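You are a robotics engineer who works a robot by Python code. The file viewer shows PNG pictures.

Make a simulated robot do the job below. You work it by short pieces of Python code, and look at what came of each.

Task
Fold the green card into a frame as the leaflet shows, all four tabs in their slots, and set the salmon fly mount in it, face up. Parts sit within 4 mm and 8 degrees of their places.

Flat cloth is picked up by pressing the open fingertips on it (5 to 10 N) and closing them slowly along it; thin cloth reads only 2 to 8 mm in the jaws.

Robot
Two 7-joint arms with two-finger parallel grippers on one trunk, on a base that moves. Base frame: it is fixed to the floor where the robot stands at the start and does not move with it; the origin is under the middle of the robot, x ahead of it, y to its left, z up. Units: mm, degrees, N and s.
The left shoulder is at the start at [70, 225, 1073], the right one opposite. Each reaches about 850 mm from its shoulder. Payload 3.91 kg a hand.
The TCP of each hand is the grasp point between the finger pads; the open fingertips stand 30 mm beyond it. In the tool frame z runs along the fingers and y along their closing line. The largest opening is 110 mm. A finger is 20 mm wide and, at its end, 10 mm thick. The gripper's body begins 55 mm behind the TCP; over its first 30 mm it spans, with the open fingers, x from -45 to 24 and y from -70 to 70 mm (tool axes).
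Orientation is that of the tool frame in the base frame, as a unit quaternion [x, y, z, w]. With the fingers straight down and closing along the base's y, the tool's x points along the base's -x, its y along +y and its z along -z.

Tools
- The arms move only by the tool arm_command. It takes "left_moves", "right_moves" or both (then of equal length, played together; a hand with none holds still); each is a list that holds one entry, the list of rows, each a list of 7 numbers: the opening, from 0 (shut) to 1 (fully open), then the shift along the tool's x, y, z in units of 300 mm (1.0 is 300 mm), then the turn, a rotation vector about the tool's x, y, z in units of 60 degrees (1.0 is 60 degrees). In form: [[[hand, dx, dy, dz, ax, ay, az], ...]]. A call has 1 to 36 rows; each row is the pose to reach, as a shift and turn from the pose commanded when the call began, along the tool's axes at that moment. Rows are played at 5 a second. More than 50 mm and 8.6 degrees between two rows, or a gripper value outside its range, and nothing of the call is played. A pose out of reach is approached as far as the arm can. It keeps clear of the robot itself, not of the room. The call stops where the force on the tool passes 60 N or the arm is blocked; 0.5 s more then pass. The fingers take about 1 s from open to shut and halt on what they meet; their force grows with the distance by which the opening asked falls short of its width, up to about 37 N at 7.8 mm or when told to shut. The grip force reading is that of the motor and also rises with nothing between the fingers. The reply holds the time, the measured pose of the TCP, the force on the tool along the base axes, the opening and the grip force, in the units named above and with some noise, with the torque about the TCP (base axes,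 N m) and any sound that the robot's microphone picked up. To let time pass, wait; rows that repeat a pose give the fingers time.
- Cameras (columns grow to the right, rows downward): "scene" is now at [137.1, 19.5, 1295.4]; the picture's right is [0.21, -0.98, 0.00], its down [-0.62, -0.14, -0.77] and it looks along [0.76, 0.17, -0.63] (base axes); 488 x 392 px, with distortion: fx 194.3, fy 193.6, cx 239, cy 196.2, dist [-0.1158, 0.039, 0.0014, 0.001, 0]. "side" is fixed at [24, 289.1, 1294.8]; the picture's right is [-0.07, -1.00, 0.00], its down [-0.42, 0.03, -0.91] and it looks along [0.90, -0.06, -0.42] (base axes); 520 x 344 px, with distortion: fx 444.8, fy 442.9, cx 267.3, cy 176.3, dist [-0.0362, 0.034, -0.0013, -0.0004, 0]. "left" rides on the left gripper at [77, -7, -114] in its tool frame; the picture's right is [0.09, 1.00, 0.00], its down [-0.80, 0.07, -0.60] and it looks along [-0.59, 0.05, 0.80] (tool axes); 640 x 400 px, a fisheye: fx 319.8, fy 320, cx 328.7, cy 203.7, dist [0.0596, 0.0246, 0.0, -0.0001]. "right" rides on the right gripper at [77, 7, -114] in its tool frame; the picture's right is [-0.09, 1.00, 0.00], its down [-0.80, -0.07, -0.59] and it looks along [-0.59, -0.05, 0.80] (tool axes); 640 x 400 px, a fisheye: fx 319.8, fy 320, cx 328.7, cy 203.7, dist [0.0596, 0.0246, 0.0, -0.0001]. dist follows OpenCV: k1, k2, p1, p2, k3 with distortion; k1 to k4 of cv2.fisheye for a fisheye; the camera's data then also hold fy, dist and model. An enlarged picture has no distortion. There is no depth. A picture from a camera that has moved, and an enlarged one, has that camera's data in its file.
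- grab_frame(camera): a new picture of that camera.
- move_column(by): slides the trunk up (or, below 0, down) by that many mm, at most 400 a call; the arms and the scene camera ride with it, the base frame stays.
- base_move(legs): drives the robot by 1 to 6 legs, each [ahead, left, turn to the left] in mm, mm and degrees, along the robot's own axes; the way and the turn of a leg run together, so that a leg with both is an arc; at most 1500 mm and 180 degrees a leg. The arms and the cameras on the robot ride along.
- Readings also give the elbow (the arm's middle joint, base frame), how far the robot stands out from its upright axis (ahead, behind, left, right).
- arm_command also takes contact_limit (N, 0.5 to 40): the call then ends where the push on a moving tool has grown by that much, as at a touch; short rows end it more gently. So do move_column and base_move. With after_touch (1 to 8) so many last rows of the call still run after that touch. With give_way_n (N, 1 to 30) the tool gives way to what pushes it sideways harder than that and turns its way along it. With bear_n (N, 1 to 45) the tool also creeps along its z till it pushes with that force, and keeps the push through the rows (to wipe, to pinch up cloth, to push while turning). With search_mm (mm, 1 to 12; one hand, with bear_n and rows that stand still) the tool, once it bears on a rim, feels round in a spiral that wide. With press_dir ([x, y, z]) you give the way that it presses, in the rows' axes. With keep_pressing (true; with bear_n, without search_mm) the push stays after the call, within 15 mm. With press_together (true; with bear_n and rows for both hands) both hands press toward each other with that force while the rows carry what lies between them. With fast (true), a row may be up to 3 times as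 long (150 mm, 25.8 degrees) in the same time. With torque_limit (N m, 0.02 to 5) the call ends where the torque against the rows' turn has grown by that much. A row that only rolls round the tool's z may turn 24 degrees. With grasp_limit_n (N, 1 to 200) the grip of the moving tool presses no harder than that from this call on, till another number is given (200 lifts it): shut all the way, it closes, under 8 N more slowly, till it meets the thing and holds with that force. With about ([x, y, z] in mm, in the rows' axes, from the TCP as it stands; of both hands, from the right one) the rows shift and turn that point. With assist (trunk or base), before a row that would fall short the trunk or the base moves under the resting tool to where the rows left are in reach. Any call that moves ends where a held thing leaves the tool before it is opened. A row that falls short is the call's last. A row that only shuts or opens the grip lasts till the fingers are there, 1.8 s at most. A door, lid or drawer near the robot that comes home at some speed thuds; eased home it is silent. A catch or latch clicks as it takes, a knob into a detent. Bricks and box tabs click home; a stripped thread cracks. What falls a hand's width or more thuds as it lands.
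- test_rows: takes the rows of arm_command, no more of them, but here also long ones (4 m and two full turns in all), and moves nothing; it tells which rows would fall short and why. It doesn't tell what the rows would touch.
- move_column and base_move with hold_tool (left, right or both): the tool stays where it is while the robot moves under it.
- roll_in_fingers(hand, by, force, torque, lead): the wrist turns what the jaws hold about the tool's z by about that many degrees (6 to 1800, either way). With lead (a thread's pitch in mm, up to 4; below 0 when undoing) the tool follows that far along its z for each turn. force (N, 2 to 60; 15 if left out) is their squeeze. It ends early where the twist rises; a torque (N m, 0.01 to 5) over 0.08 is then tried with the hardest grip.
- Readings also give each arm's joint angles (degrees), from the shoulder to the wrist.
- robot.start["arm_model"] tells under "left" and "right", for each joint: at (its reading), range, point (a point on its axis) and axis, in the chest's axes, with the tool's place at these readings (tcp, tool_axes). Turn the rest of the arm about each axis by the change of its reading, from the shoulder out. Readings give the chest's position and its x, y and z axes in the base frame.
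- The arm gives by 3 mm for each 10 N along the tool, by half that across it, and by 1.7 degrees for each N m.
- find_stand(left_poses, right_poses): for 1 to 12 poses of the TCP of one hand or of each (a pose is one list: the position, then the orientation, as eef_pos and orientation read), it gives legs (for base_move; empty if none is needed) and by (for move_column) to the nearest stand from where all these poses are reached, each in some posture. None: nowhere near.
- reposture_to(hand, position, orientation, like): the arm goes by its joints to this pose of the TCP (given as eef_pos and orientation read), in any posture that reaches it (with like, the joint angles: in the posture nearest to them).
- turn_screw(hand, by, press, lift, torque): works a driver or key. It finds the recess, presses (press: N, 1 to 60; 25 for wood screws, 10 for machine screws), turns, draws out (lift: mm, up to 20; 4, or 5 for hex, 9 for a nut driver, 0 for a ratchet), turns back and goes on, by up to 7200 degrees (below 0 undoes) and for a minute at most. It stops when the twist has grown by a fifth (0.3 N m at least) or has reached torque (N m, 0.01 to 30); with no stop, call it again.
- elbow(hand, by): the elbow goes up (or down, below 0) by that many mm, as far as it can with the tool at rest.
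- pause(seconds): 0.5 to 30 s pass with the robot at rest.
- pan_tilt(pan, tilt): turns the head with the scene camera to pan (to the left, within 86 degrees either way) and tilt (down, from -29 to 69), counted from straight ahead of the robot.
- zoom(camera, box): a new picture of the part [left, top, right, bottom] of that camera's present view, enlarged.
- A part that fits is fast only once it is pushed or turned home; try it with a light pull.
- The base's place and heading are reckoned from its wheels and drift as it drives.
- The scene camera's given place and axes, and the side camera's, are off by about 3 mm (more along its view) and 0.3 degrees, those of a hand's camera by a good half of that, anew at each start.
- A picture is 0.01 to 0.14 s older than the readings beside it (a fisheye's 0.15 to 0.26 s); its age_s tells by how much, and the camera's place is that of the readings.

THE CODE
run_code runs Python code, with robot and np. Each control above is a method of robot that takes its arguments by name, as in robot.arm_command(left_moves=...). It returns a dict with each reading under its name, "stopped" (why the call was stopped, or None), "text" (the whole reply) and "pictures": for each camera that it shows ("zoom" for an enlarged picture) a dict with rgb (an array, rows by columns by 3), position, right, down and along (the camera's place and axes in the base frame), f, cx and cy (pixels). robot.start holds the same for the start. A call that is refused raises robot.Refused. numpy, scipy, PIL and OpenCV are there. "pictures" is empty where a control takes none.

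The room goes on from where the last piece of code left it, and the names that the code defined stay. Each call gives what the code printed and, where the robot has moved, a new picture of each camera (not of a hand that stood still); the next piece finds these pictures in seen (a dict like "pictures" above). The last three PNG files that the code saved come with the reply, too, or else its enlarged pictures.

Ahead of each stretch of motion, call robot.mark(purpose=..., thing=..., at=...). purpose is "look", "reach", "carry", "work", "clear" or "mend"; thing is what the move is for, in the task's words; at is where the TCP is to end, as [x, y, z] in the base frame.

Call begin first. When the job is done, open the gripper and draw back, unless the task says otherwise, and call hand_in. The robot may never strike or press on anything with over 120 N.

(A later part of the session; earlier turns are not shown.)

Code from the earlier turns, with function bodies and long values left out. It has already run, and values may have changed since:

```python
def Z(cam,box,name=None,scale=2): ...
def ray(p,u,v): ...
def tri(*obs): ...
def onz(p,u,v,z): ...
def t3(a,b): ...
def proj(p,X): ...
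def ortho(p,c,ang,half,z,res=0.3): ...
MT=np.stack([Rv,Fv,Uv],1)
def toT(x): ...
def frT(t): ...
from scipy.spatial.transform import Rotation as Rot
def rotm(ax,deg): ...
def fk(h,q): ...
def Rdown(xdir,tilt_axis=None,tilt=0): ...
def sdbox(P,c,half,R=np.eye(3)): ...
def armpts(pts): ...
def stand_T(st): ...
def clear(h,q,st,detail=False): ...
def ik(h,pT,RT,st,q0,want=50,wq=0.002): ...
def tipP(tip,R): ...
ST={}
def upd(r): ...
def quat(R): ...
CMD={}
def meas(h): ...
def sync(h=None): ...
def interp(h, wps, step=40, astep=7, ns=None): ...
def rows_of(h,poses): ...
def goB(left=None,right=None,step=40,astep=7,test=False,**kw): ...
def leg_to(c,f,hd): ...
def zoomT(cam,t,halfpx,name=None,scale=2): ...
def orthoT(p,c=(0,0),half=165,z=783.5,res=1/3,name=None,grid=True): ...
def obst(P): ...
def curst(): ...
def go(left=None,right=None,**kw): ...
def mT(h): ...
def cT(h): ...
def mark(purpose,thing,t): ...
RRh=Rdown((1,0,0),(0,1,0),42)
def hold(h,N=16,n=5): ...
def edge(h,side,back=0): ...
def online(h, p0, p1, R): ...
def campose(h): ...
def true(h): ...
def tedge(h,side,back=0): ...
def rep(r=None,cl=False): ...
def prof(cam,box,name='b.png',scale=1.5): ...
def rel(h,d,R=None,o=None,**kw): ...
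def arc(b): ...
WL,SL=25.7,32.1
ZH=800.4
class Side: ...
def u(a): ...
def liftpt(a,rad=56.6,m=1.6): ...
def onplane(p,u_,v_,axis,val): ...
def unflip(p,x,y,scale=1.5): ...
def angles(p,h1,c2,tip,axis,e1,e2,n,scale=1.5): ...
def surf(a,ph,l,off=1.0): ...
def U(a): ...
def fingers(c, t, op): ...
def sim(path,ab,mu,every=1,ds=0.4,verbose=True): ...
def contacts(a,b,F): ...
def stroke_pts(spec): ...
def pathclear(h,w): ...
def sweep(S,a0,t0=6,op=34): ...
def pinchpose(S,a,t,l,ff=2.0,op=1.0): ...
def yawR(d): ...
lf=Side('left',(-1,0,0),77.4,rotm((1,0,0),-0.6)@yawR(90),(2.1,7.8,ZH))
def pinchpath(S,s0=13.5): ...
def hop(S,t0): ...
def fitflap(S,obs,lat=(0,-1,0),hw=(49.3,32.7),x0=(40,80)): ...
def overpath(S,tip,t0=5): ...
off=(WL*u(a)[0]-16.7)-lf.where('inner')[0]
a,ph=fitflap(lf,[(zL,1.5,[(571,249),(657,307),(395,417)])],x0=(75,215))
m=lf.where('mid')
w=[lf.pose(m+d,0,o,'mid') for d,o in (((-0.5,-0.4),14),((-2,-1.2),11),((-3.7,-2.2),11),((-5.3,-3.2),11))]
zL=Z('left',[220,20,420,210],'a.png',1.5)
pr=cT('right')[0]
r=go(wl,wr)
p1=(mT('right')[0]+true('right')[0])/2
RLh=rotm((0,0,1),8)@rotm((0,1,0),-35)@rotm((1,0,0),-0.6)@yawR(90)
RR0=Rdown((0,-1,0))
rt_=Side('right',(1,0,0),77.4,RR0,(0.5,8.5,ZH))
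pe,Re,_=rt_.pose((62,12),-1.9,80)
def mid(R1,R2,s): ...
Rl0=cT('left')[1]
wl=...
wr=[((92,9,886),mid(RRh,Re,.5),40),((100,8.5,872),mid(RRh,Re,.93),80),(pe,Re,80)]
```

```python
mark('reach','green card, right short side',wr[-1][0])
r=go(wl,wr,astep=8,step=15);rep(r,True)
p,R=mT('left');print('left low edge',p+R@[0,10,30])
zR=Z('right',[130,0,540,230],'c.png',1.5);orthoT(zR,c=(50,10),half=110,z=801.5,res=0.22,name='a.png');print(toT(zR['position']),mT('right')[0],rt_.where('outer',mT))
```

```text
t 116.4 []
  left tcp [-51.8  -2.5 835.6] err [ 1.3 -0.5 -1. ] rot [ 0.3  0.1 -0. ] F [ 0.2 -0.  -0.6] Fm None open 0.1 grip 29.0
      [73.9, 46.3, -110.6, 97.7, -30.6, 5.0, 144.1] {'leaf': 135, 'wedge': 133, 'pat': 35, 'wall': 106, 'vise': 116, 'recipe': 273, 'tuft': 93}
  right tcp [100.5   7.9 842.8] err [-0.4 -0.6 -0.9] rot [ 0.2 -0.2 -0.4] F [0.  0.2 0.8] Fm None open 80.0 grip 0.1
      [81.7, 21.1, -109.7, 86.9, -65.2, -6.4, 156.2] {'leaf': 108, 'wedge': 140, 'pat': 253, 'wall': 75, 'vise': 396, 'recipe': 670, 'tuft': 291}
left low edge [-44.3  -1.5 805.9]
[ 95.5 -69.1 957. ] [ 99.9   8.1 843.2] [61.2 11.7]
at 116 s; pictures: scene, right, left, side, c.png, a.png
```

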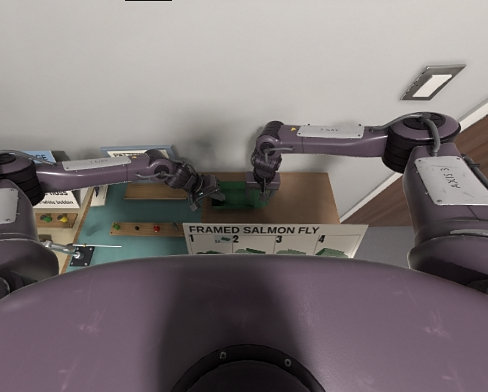

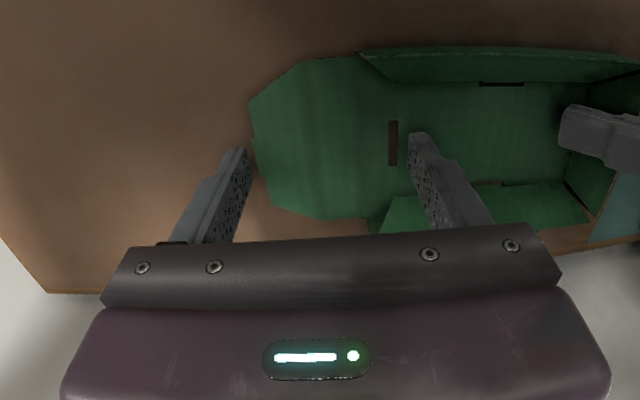

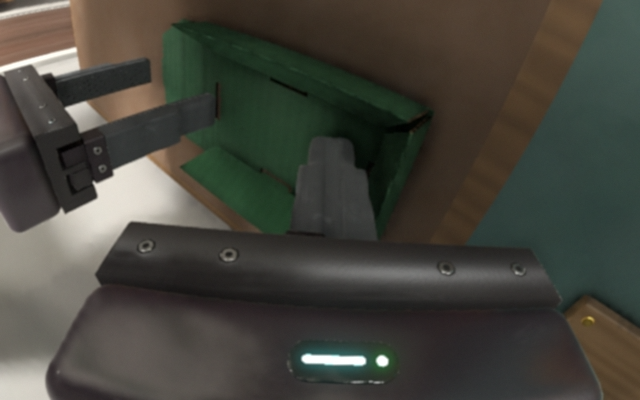

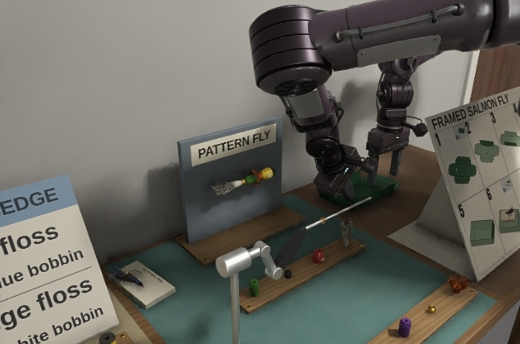

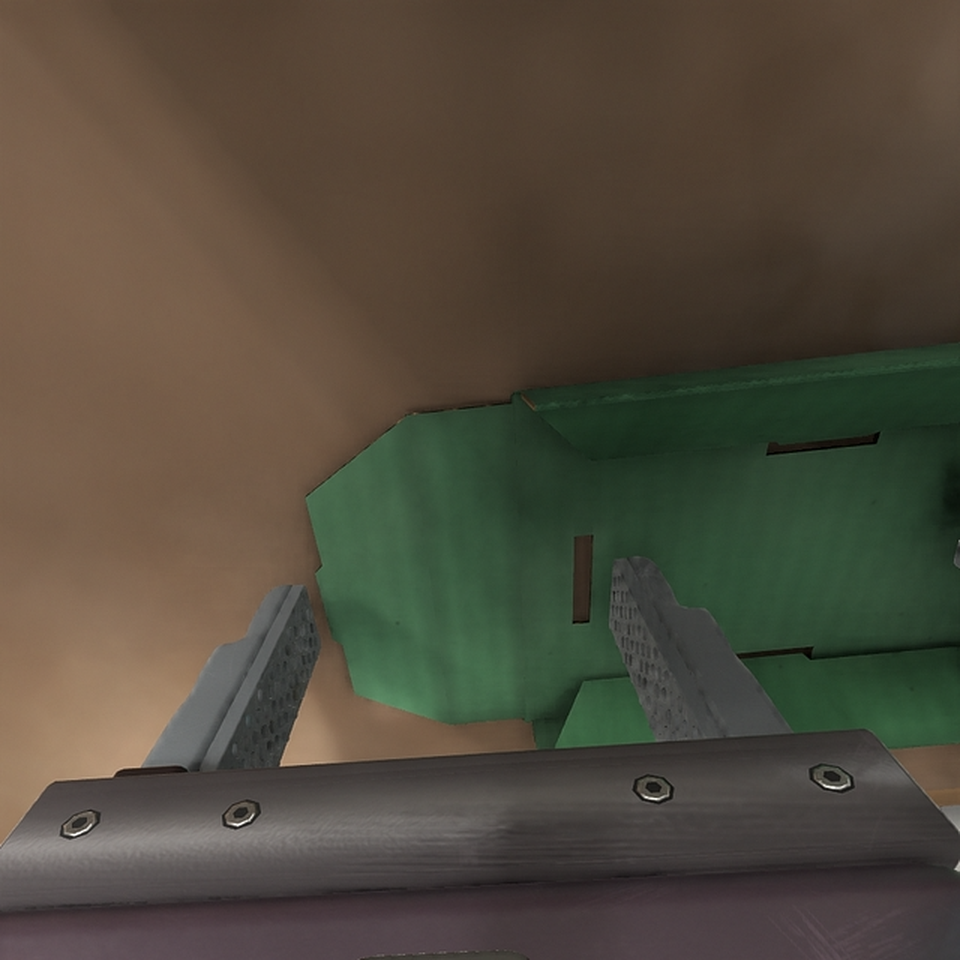

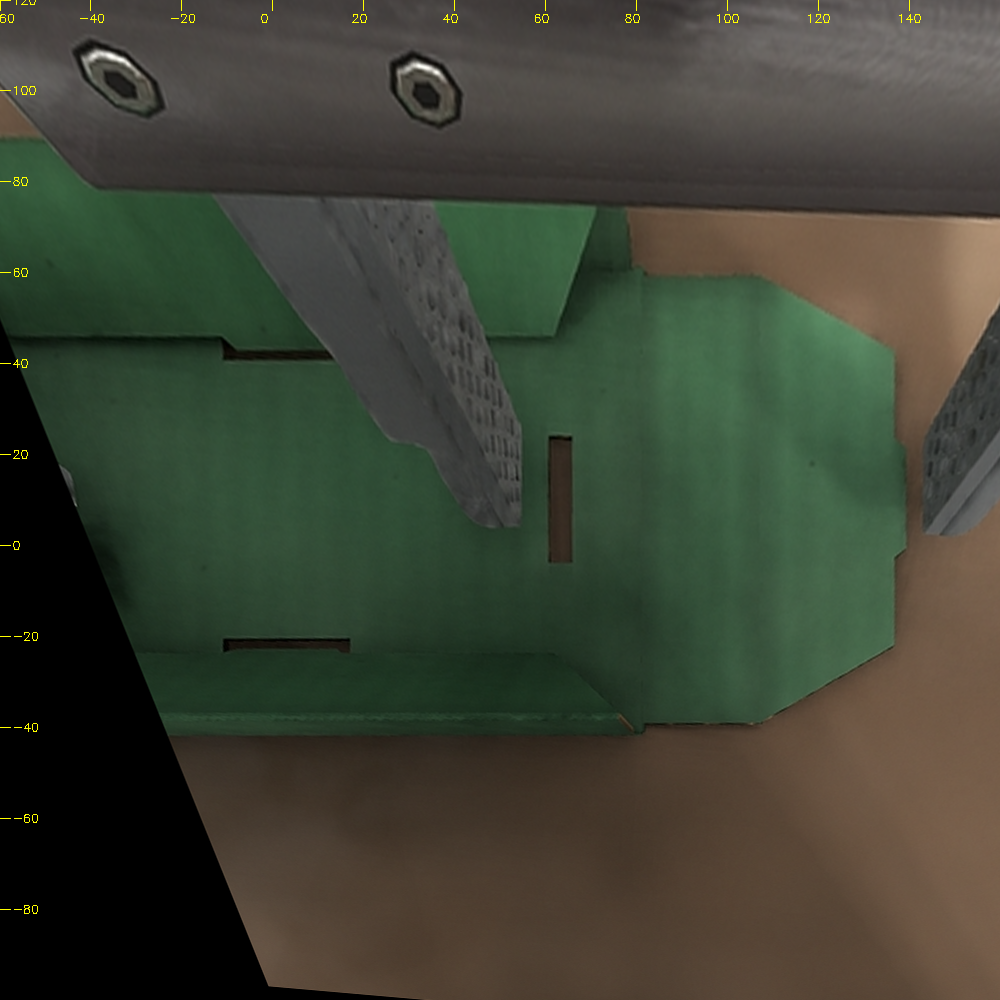

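```python
rt_=Side('right',(1,0,0),77.4,rotm((0,0,1),0.3)@RR0,(4.4,10.7,ZH))
mark('reach','green card, right short side',rt_.pose((61,3),-1.9,80)[0])
r=go([(tipP((-36,0,809),RLh),RLh,0),(tipP((-36,0,806.5),RLh),RLh,0)],[rt_.pose((61.5,7),-1.9,80),rt_.pose((61,3),-1.9,80)]);rep(r)
r=hold('left',20,4);rep(r)
w=[rt_.pose(p,-1.9,80) for p in ((60.3,0.8),(59.6,-0.9),(58.3,-0.9),(57.2,-0.9))]
r=rt_.go(w);rep(r);print(rt_.where(),rt_.where('outer',mT),np.array(ST['right_ft_torque'])@MT*1000)
zR=Z('right',[200,120,290,190],'a.png',1.5);zL=Z('left',[110,15,250,145],'b.png',1.5)
```

```text
t 117.2 []
  left tcp [-52.2  -2.5 831. ] err [ 0.9 -0.4 -0.1] rot [ 0.5 -0.1  0. ] F [-0.2  1.   2.4] Fm None open 0.1 grip 28.8
  right tcp [105.    9.  834.4] err [ 1.2 -1.5 -0.3] rot [ 0.1 -0.3 -0.2] F [0.8 0.4 0.6] Fm None open 80.0 grip 0.0
t 118.2 ['left_still pressing with: 20']
  left tcp [-51.7  -2.4 829.5] err [0.9 1.  0.7] rot [ 0.1 -0.3 -0.1] F [-3.7 -4.4 19.8] Fm [-2.5 -3.2 15.1] open 0.1 grip 28.6
  right tcp [105.3   8.6 835.2] err [ 1.5 -1.9  0.5] rot [ 0.1 -0.3 -0.2] F [-0.4  0.8  0.4] Fm [-0.2 -0.3 -0.1] open 80.0 grip 0.0
t 119.3 ['left_still pressing with: 20']
  left tcp [-51.7  -2.4 829.5] err [0.9 1.  0.7] rot [ 0.1 -0.3 -0.1] F [-2.8 -4.9 19.9] Fm None open 0.1 grip 28.5
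  right tcp [101.5   8.4 831.8] err [ 1.5 -2.1  1. ] rot [ 0.  -0.4 -0.1] F [ 0.7 -0.1  0.8] Fm None open 80.1 grip 0.4
[57.2 -0.9] [57.2 -0.1] [-34.  -98.7 -20. ]
at 119 s; pictures: scene, right, left, side, a.png, b.png
```

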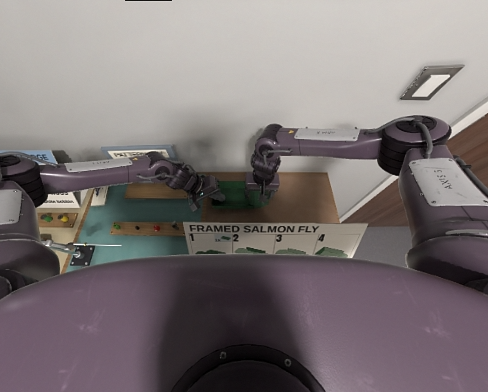

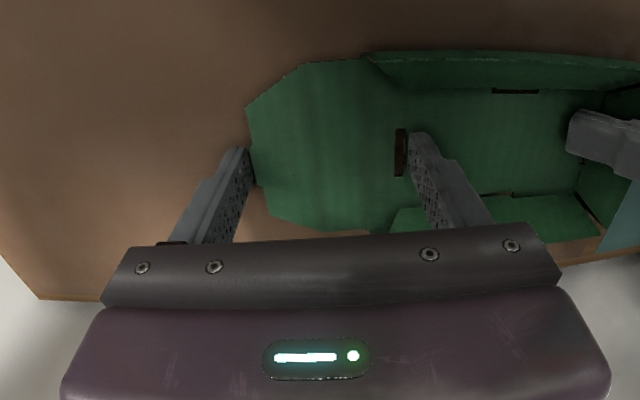

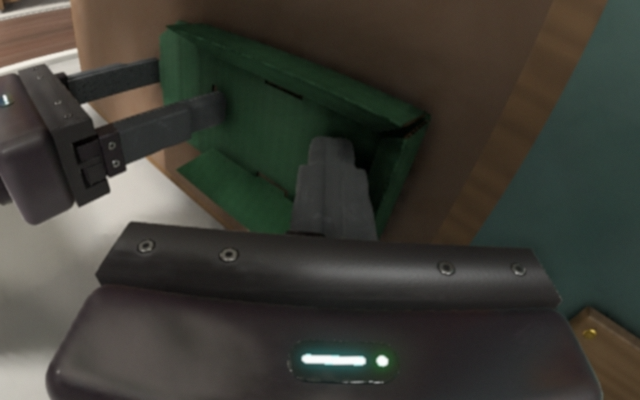

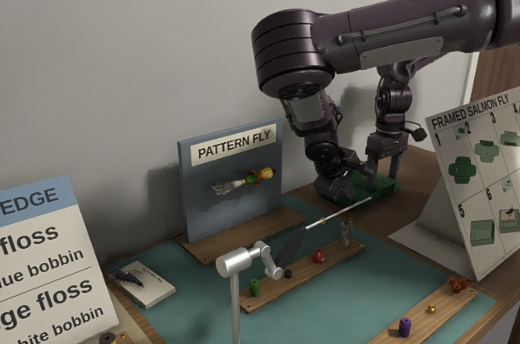

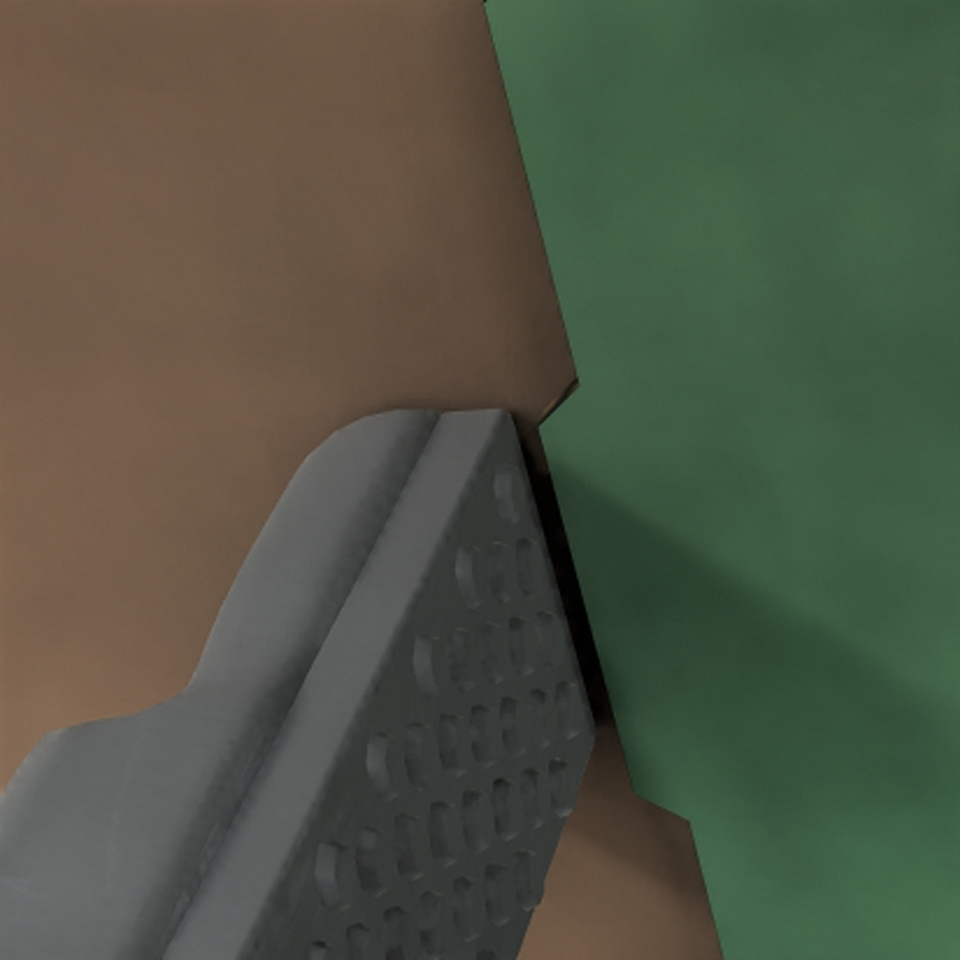

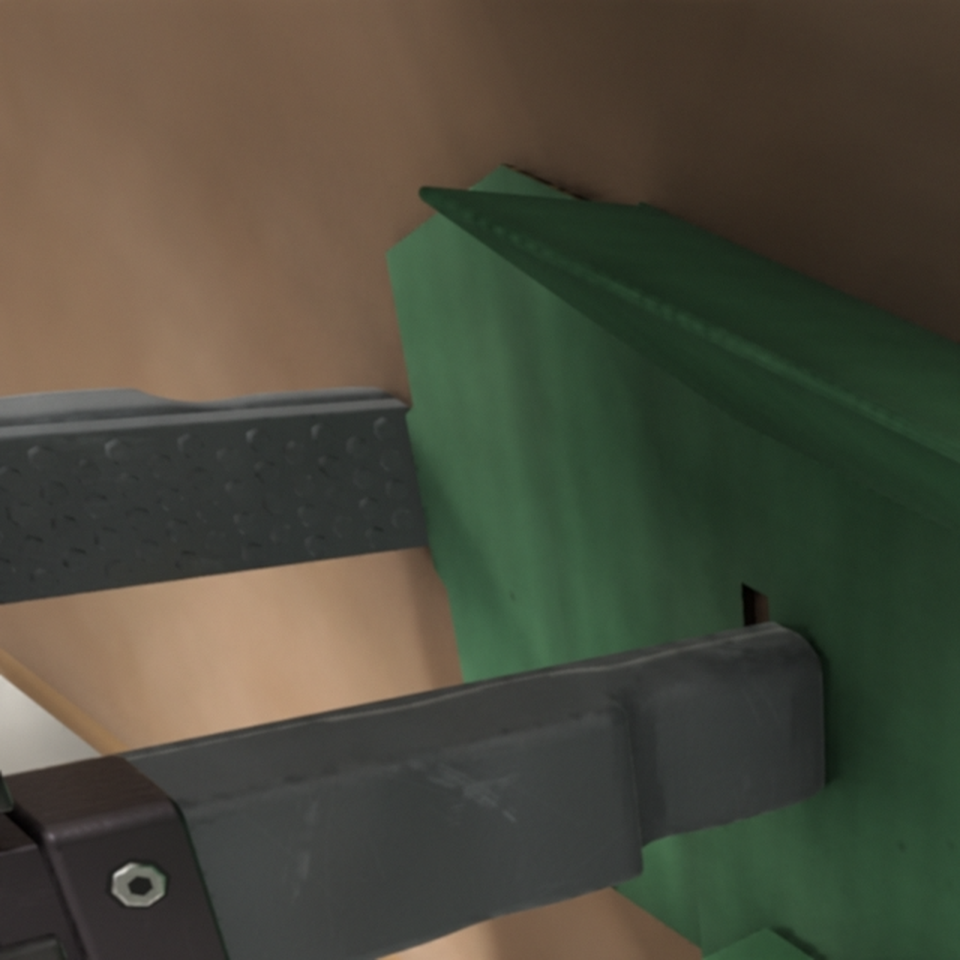

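```python
rt_.H[1]+=1.5
w=[rt_.pose(p,-1.9,80) for p in ((56.2,-1.7),(54.9,-1.5),(54.8,0.5),(54.7,2.5),(54.6,4.5))]
mark('work','green card, right short side',w[-1][0])
r=rt_.go(w);rep(r);print(rt_.where(),rt_.where('outer',mT),np.array(ST['right_ft_torque'])@MT*1000)
zR=Z('right',[200,120,290,190],'a.png',1.5);zL=Z('left',[110,15,250,145],'b.png',1.5)
```

```text
t 120.7 ['left_still pressing with: 20']
  left tcp [-51.6  -2.2 829.5] err [1.  1.2 0.7] rot [ 0.  -0.2 -0. ] F [-4.1 -3.7 19.3] Fm None open 0.1 grip 28.6
  right tcp [100.3   9.2 835.8] err [ 2.8 -2.8 -0.4] rot [-0.1 -0.7 -0.2] F [ 3.5 -1.3  1.2] Fm None open 80.9 grip 1.5
[54.6  4.5] [57.8  4.7] [ -45.7 -115.   -30. ]
at 121 s; pictures: scene, right, side, a.png, b.png
```

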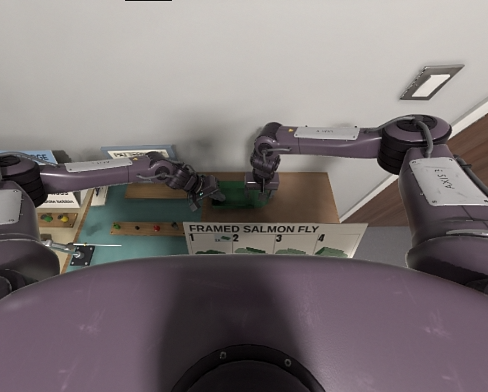

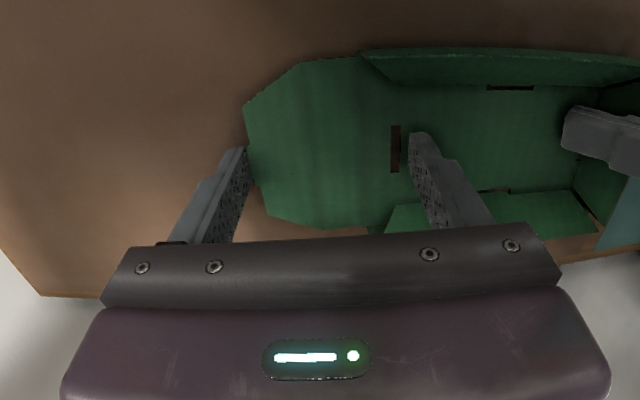

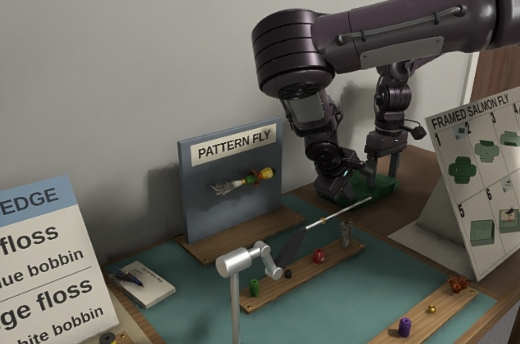

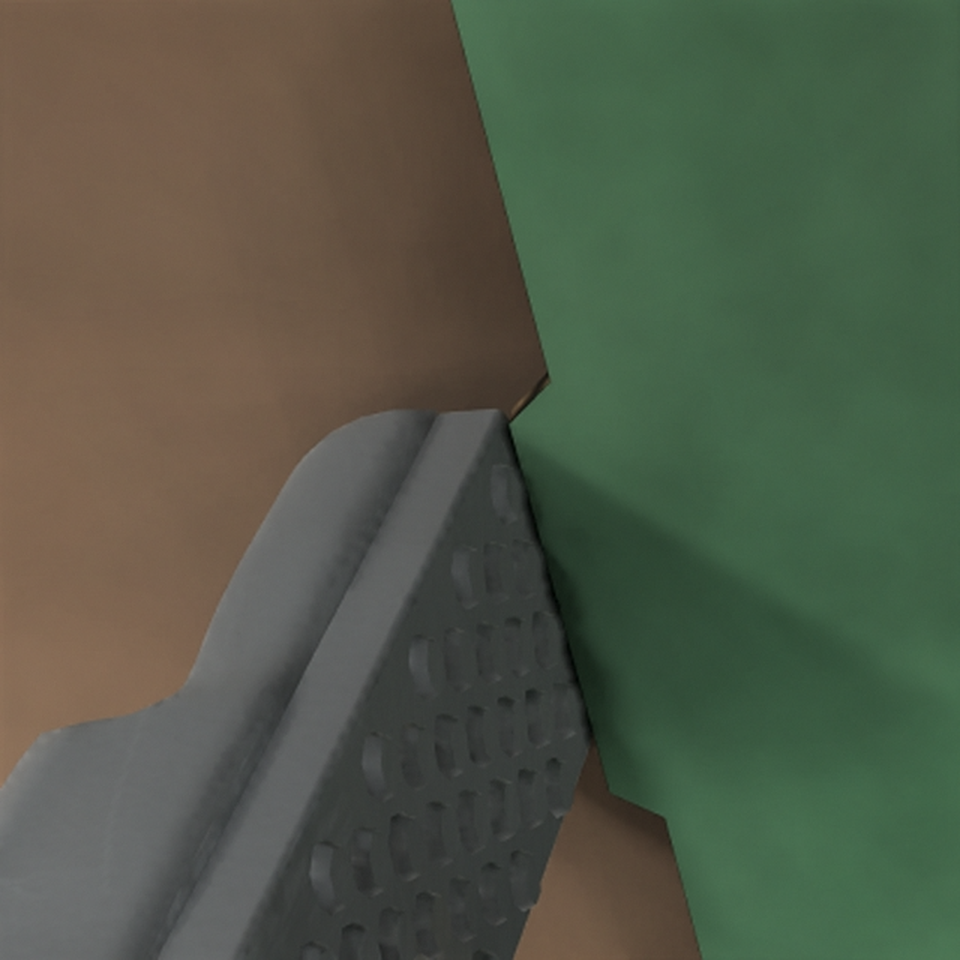

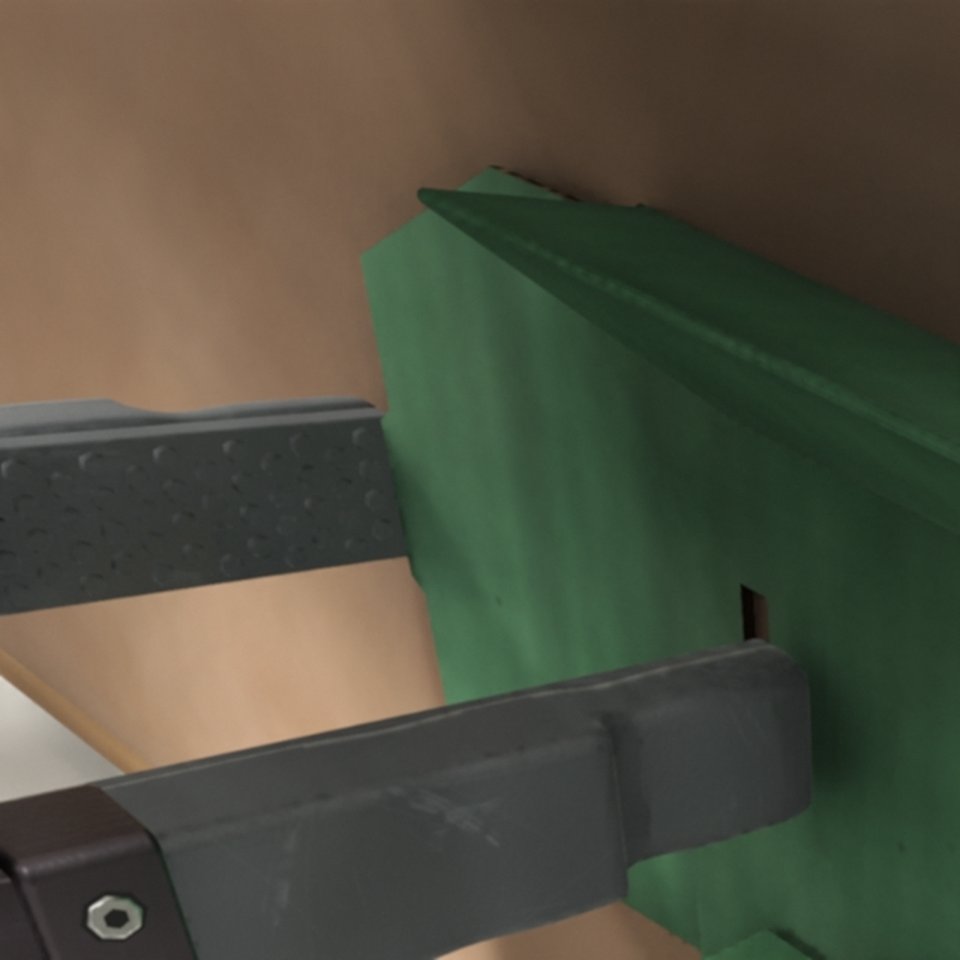

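```python
rt_.H[0]-=1.0
w=[rt_.pose(liftpt(a,56.2,-0.5+1.2*a/65),-1.9,80) for a in (8,13,19,26,33,40,47,54,60,65)]
mark('work','green card, right short side',w[-1][0])
r=rt_.go(w);rep(r,True)
zR=Z('right',[180,20,420,220],'a.png',1.5);zS=Z('scene',[190,150,300,230],'b.png',2)
```

```text
t 123.7 ['left_still pressing with: 20']
  left tcp [-51.6  -2.1 829.5] err [1.  1.3 0.7] rot [ 0.2 -0.3 -0.1] F [-3.9 -2.6 21.2] Fm None open 0.1 grip 28.2
      [72.5, 45.8, -110.4, 95.9, -29.2, 6.0, 142.8] {'leaf': 134, 'wedge': 133, 'pat': 34, 'wall': 106, 'vise': 112, 'recipe': 274, 'tuft': 89}
  right tcp [ 68.5   9.9 880.9] err [ 2.  -2.1 -0.6] rot [ 0.1 -0.4 -0.1] F [ 1.4 -0.8  0.3] Fm None open 80.5 grip 0.6
      [84.4, 16.5, -106.6, 85.7, -69.9, -3.8, 159.3] {'leaf': 121, 'wedge': 144, 'pat': 221, 'wall': 76, 'vise': 371, 'recipe': 638, 'tuft': 277}
at 124 s; pictures: scene, right, side, a.png, b.png
```

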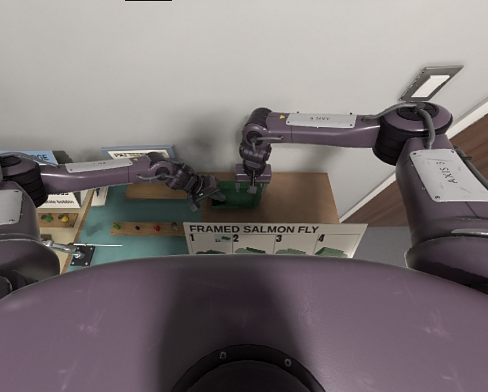

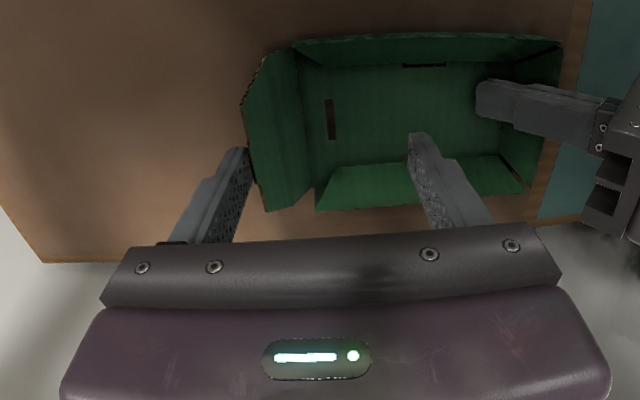

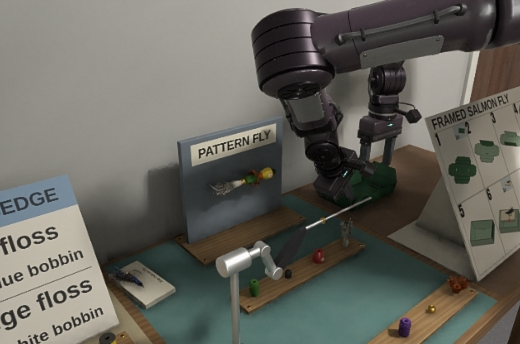

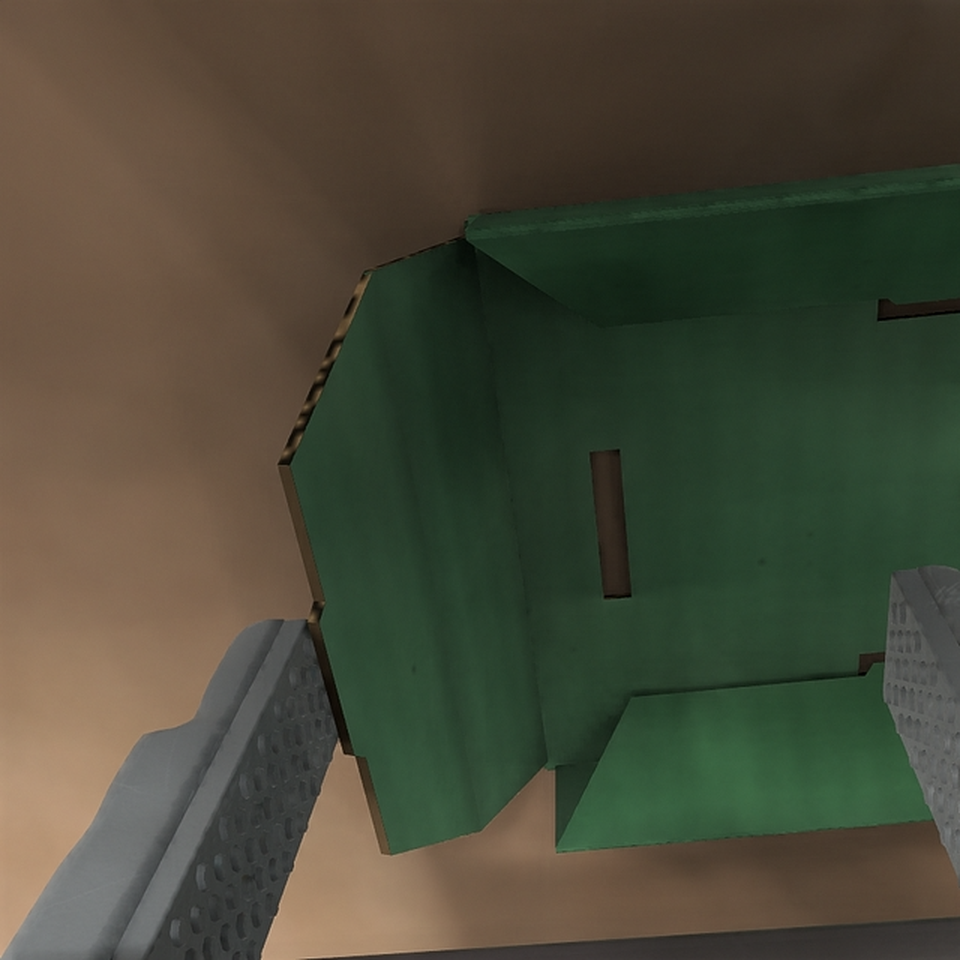

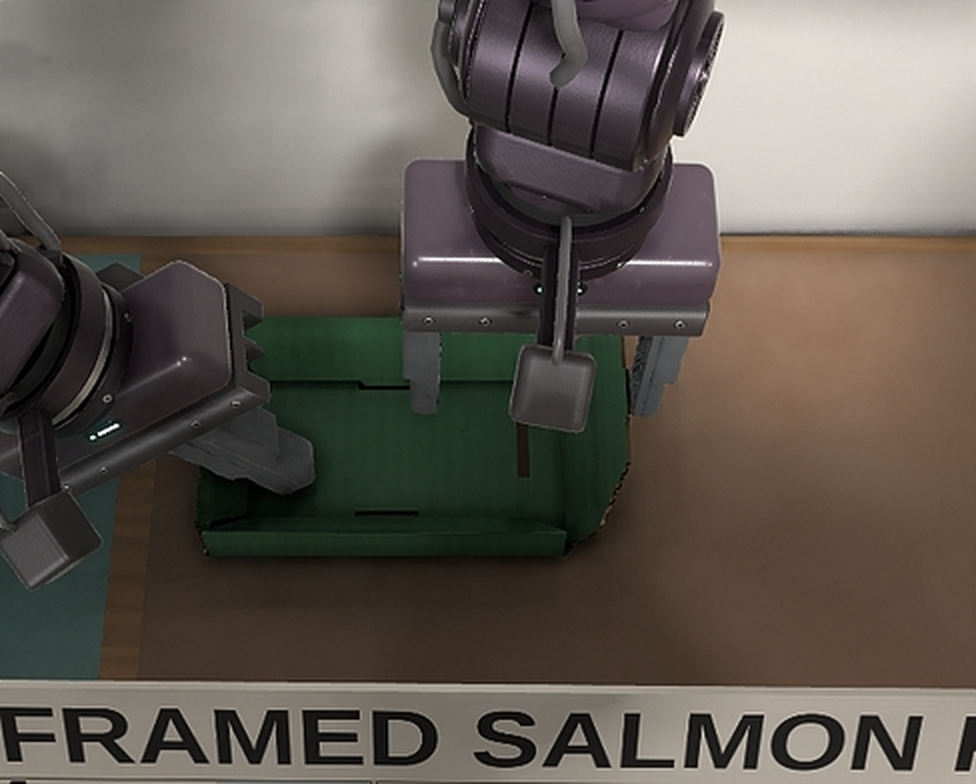

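```python
S=rt_
w=[S.pose((26.3,46),-1,80),S.pose((26.3,38.5),0,80)]+[S.pose((s,38),0,o,'mid') for s,o in ((-10,58),(-3,37),(5,18),(10.5,1),(13,1),(13.5,1))]
mark('work','green card, right short side',w[-1][0])
r=S.go(w);rep(r,True)
zR=Z('right',[235,20,435,210],'a.png',1.5)
w=[pinchpose(S,60-28*s,23*s,15.7,ff=1.3) for s in np.linspace(0,1,8)[1:]]
tr=S.go(w,test=True);print(tr['text'])
if 'every row' in tr['text'] and ST['right_finger_force']>30 and np.linalg.norm(ST['right_ft_force'])<5:
    mark('work','green card, right short side',w[-1][0])
    r=S.go(w);rep(r,True)
    zR=Z('right',[235,20,435,210],'b.png',1.5);zS=Z('scene',[180,130,300,230],'c.png',2)
```

```text
t 125.7 ['left_still pressing with: 20']
  left tcp [-53.5  -2.1 829. ] err [-0.8  1.3  0.2] rot [ 0.2 -0.3 -0.1] F [-2.  -3.1 19.9] Fm None open 0.1 grip 29.1
      [72.5, 45.8, -110.4, 96.0, -29.2, 6.0, 142.7] {'leaf': 135, 'wedge': 134, 'pat': 34, 'wall': 105, 'vise': 112, 'recipe': 273, 'tuft': 90}
  right tcp [ 92.7  11.  867.1] err [-1.6 -1.2 -1.3] rot [ 0.1  0.2 -0.1] F [-2.6 -0.1  0.4] Fm None open 1.1 grip 36.6
      [83.3, 19.2, -107.8, 86.1, -69.3, -5.2, 157.1] {'leaf': 116, 'wedge': 144, 'pat': 242, 'wall': 72, 'vise': 390, 'recipe': 659, 'tuft': 290}
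every row is in reach
t 127.6 ['left_still pressing with: 20']
  left tcp [-53.4  -2.  829. ] err [-0.7  1.4  0.2] rot [ 0.2 -0.3 -0. ] F [-2.3 -3.  20.7] Fm None open 0.1 grip 28.4
      [72.5, 45.8, -110.4, 96.0, -29.2, 5.9, 142.8] {'leaf': 135, 'wedge': 134, 'pat': 34, 'wall': 106, 'vise': 111, 'recipe': 272, 'tuft': 89}
  right tcp [ 86.7  11.3 857.3] err [ 0.8 -0.9  2.1] rot [ 0.2 -0.1 -0.2] F [-1.4  1.8  0.7] Fm None open 1.1 grip 37.0
      [86.6, -6.2, -122.9, 67.2, -80.8, 3.0, 164.7] {'leaf': 123, 'wedge': 143, 'pat': 148, 'wall': 78, 'vise': 305, 'recipe': 551, 'tuft': 232}
at 128 s; pictures: scene, right, side, a.png, b.png, c.png
```

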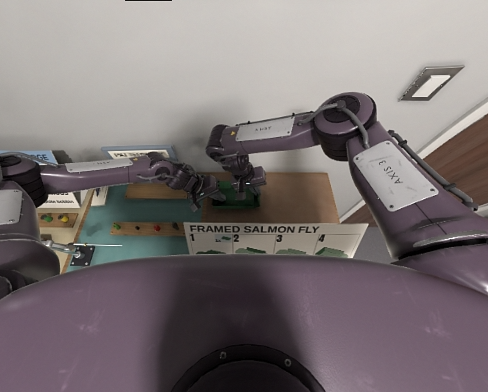

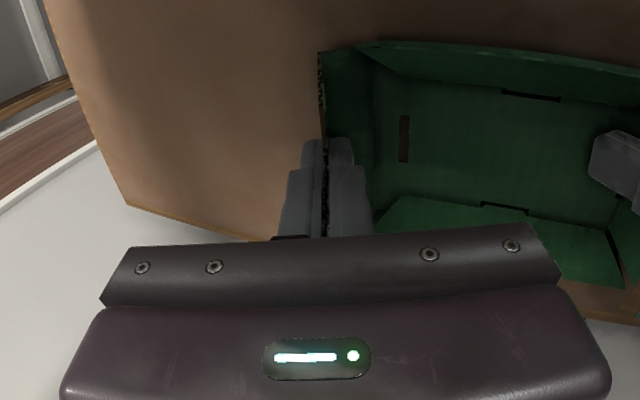

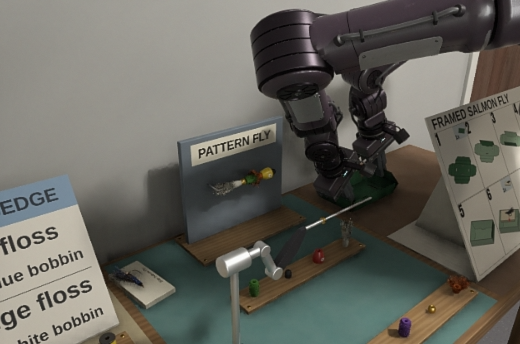

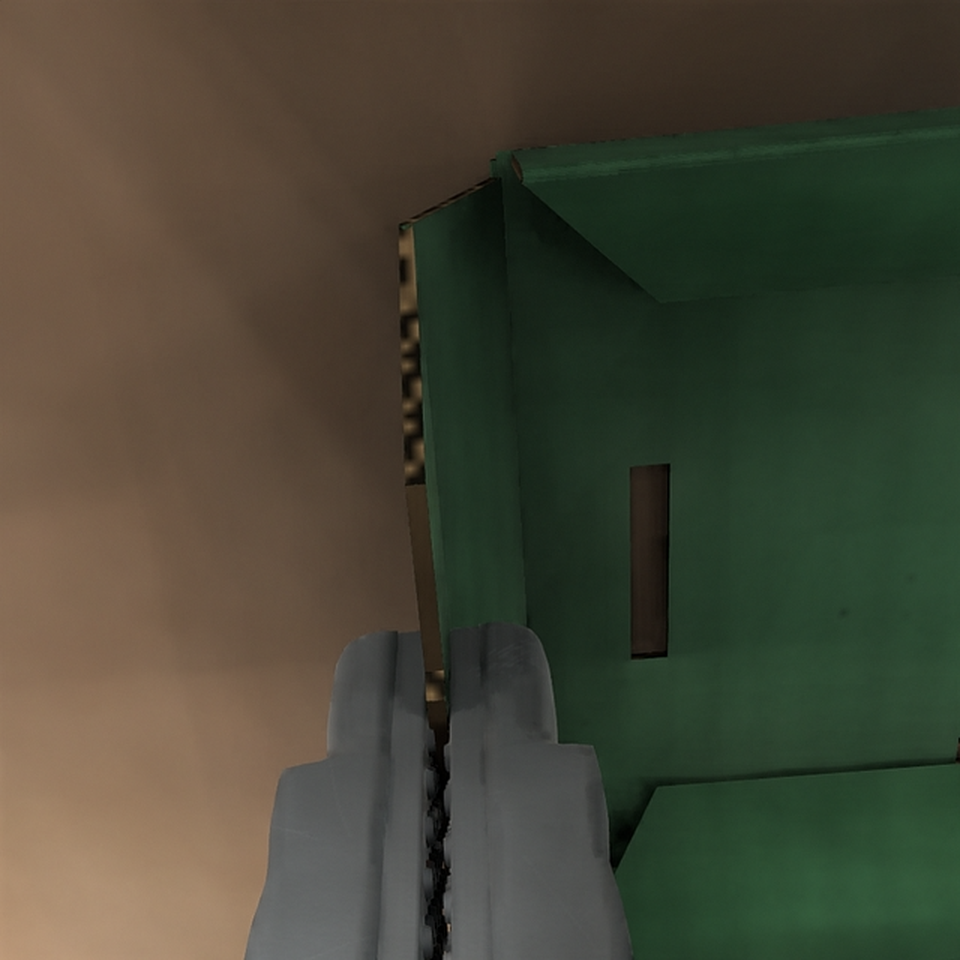

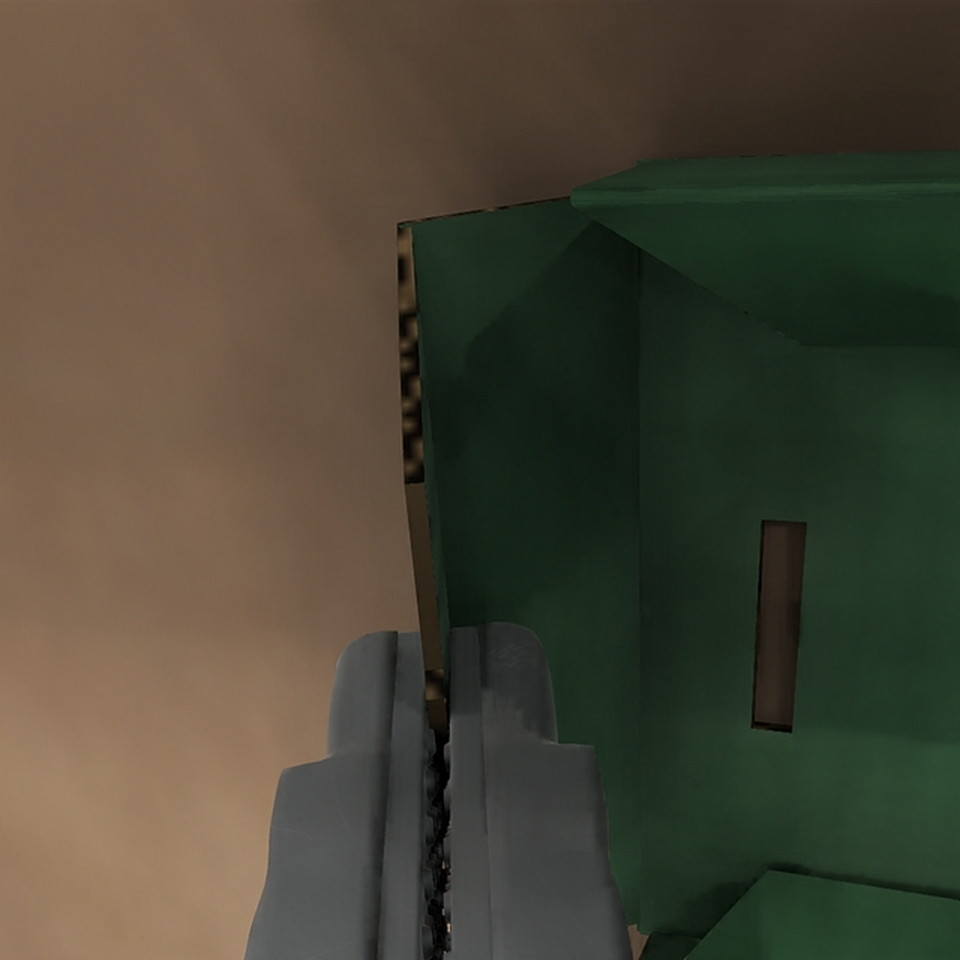

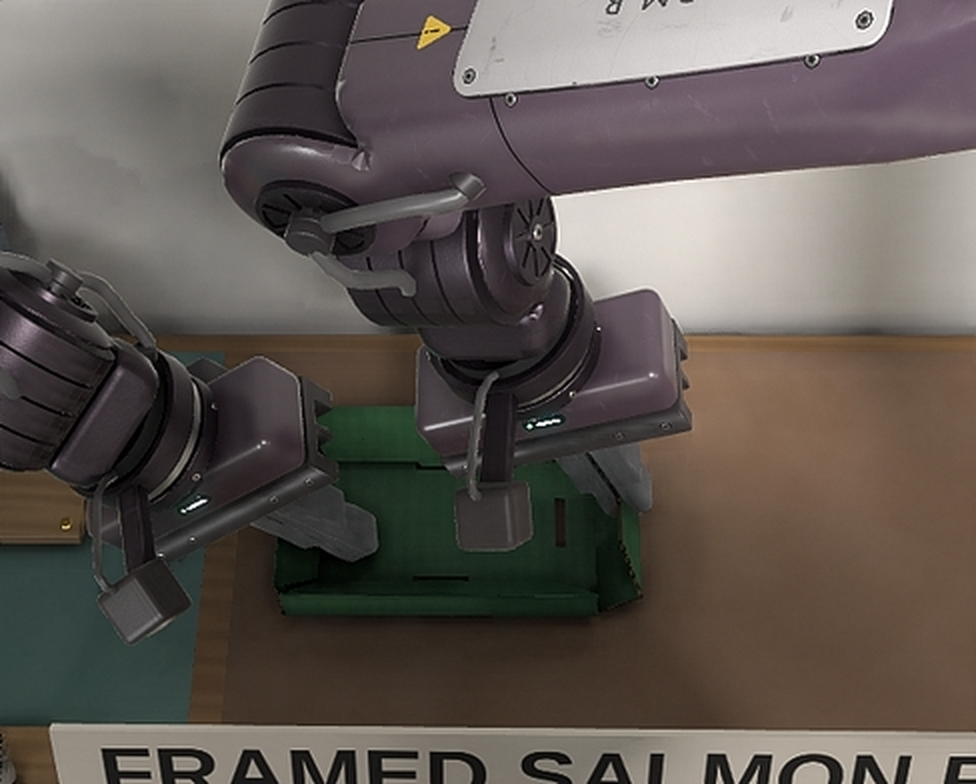

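```python
w=hop(S,23)
mark('work','green card, right short side',w[-1][0])
r=S.go(w);rep(r,True)
zR=Z('right',[255,20,505,210],'a.png',1.5)
```

```text
t 130.3 ['left_still pressing with: 20']
  left tcp [-52.8  -1.8 828.9] err [-0.1  1.6  0.1] rot [ 0.3 -0.3 -0. ] F [-3.4 -3.  20.6] Fm None open 0.1 grip 28.3
      [72.1, 45.5, -110.5, 95.4, -28.8, 6.1, 142.4] {'leaf': 134, 'wedge': 133, 'pat': 34, 'wall': 106, 'vise': 113, 'recipe': 276, 'tuft': 90}
  right tcp [142.8  12.3 881.7] err [ 1.7 -0.1 -0.9] rot [ 0.2 -0.2 -0.2] F [-0.2  0.   0.9] Fm None open 34.0 grip 0.1
      [91.4, 20.9, -117.4, 90.5, -67.9, -1.1, 159.6] {'leaf': 146, 'wedge': 145, 'pat': 275, 'wall': 78, 'vise': 418, 'recipe': 691, 'tuft': 327}
at 130 s; pictures: scene, right, side, a.png
```

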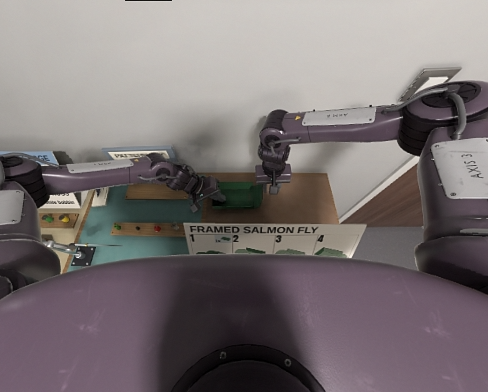

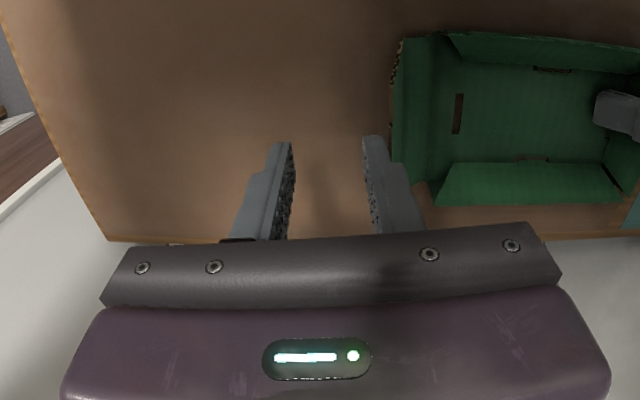

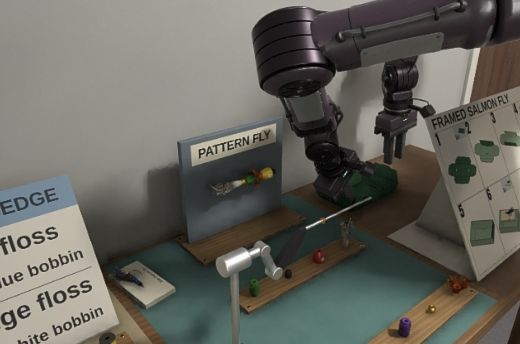

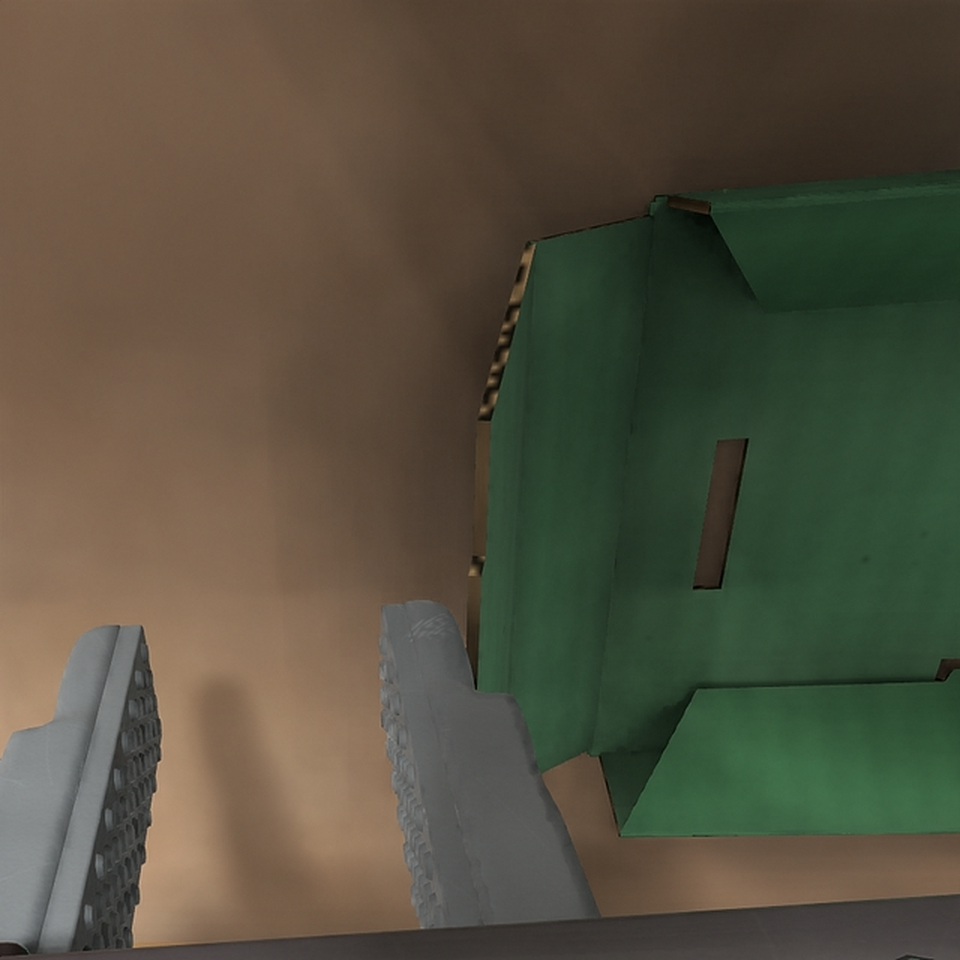

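```python
a,ph=fitflap(S,[(zR,1.5,[(653,216),(531,242),(484,420)])]);tip=WL*u(a)+SL*u(ph)
if 28<tip[0]<35 and 42<tip[1]<48:
    w=overpath(S,tip)
    mark('work','green card, right short side',w[-1][0])
    r=S.go(w);rep(r,True);print(S.where('inner'),S.where('inner',mT))
    zR=Z('right',[235,20,455,210],'a.png',1.5)
```

```text
a 36.9 phi 73.2 b 36.4 tip [29.8 46.1] res [ 0.3  0.5  0.  -1.5]
t 132.7 ['left_still pressing with: 20']
  left tcp [-52.7  -1.8 829. ] err [-0.1  1.6  0.2] rot [ 0.4 -0.3  0. ] F [-2.4 -2.  19.6] Fm None open 0.1 grip 29.0
      [72.0, 45.5, -110.5, 95.3, -28.7, 6.1, 142.4] {'leaf': 134, 'wedge': 133, 'pat': 34, 'wall': 106, 'vise': 113, 'recipe': 276, 'tuft': 90}
  right tcp [ 85.9  11.8 857.1] err [ 0.6 -0.5  1.2] rot [ 0.1 -0.5 -0.4] F [ 0.4 -0.5  2.4] Fm None open 33.9 grip 0.0
      [84.6, 15.7, -112.8, 83.8, -65.7, -3.1, 158.7] {'leaf': 124, 'wedge': 144, 'pat': 233, 'wall': 75, 'vise': 381, 'recipe': 649, 'tuft': 280}
[-12.5  25.5] [-12.1  24.9]
at 133 s; pictures: scene, right, side, a.png
```

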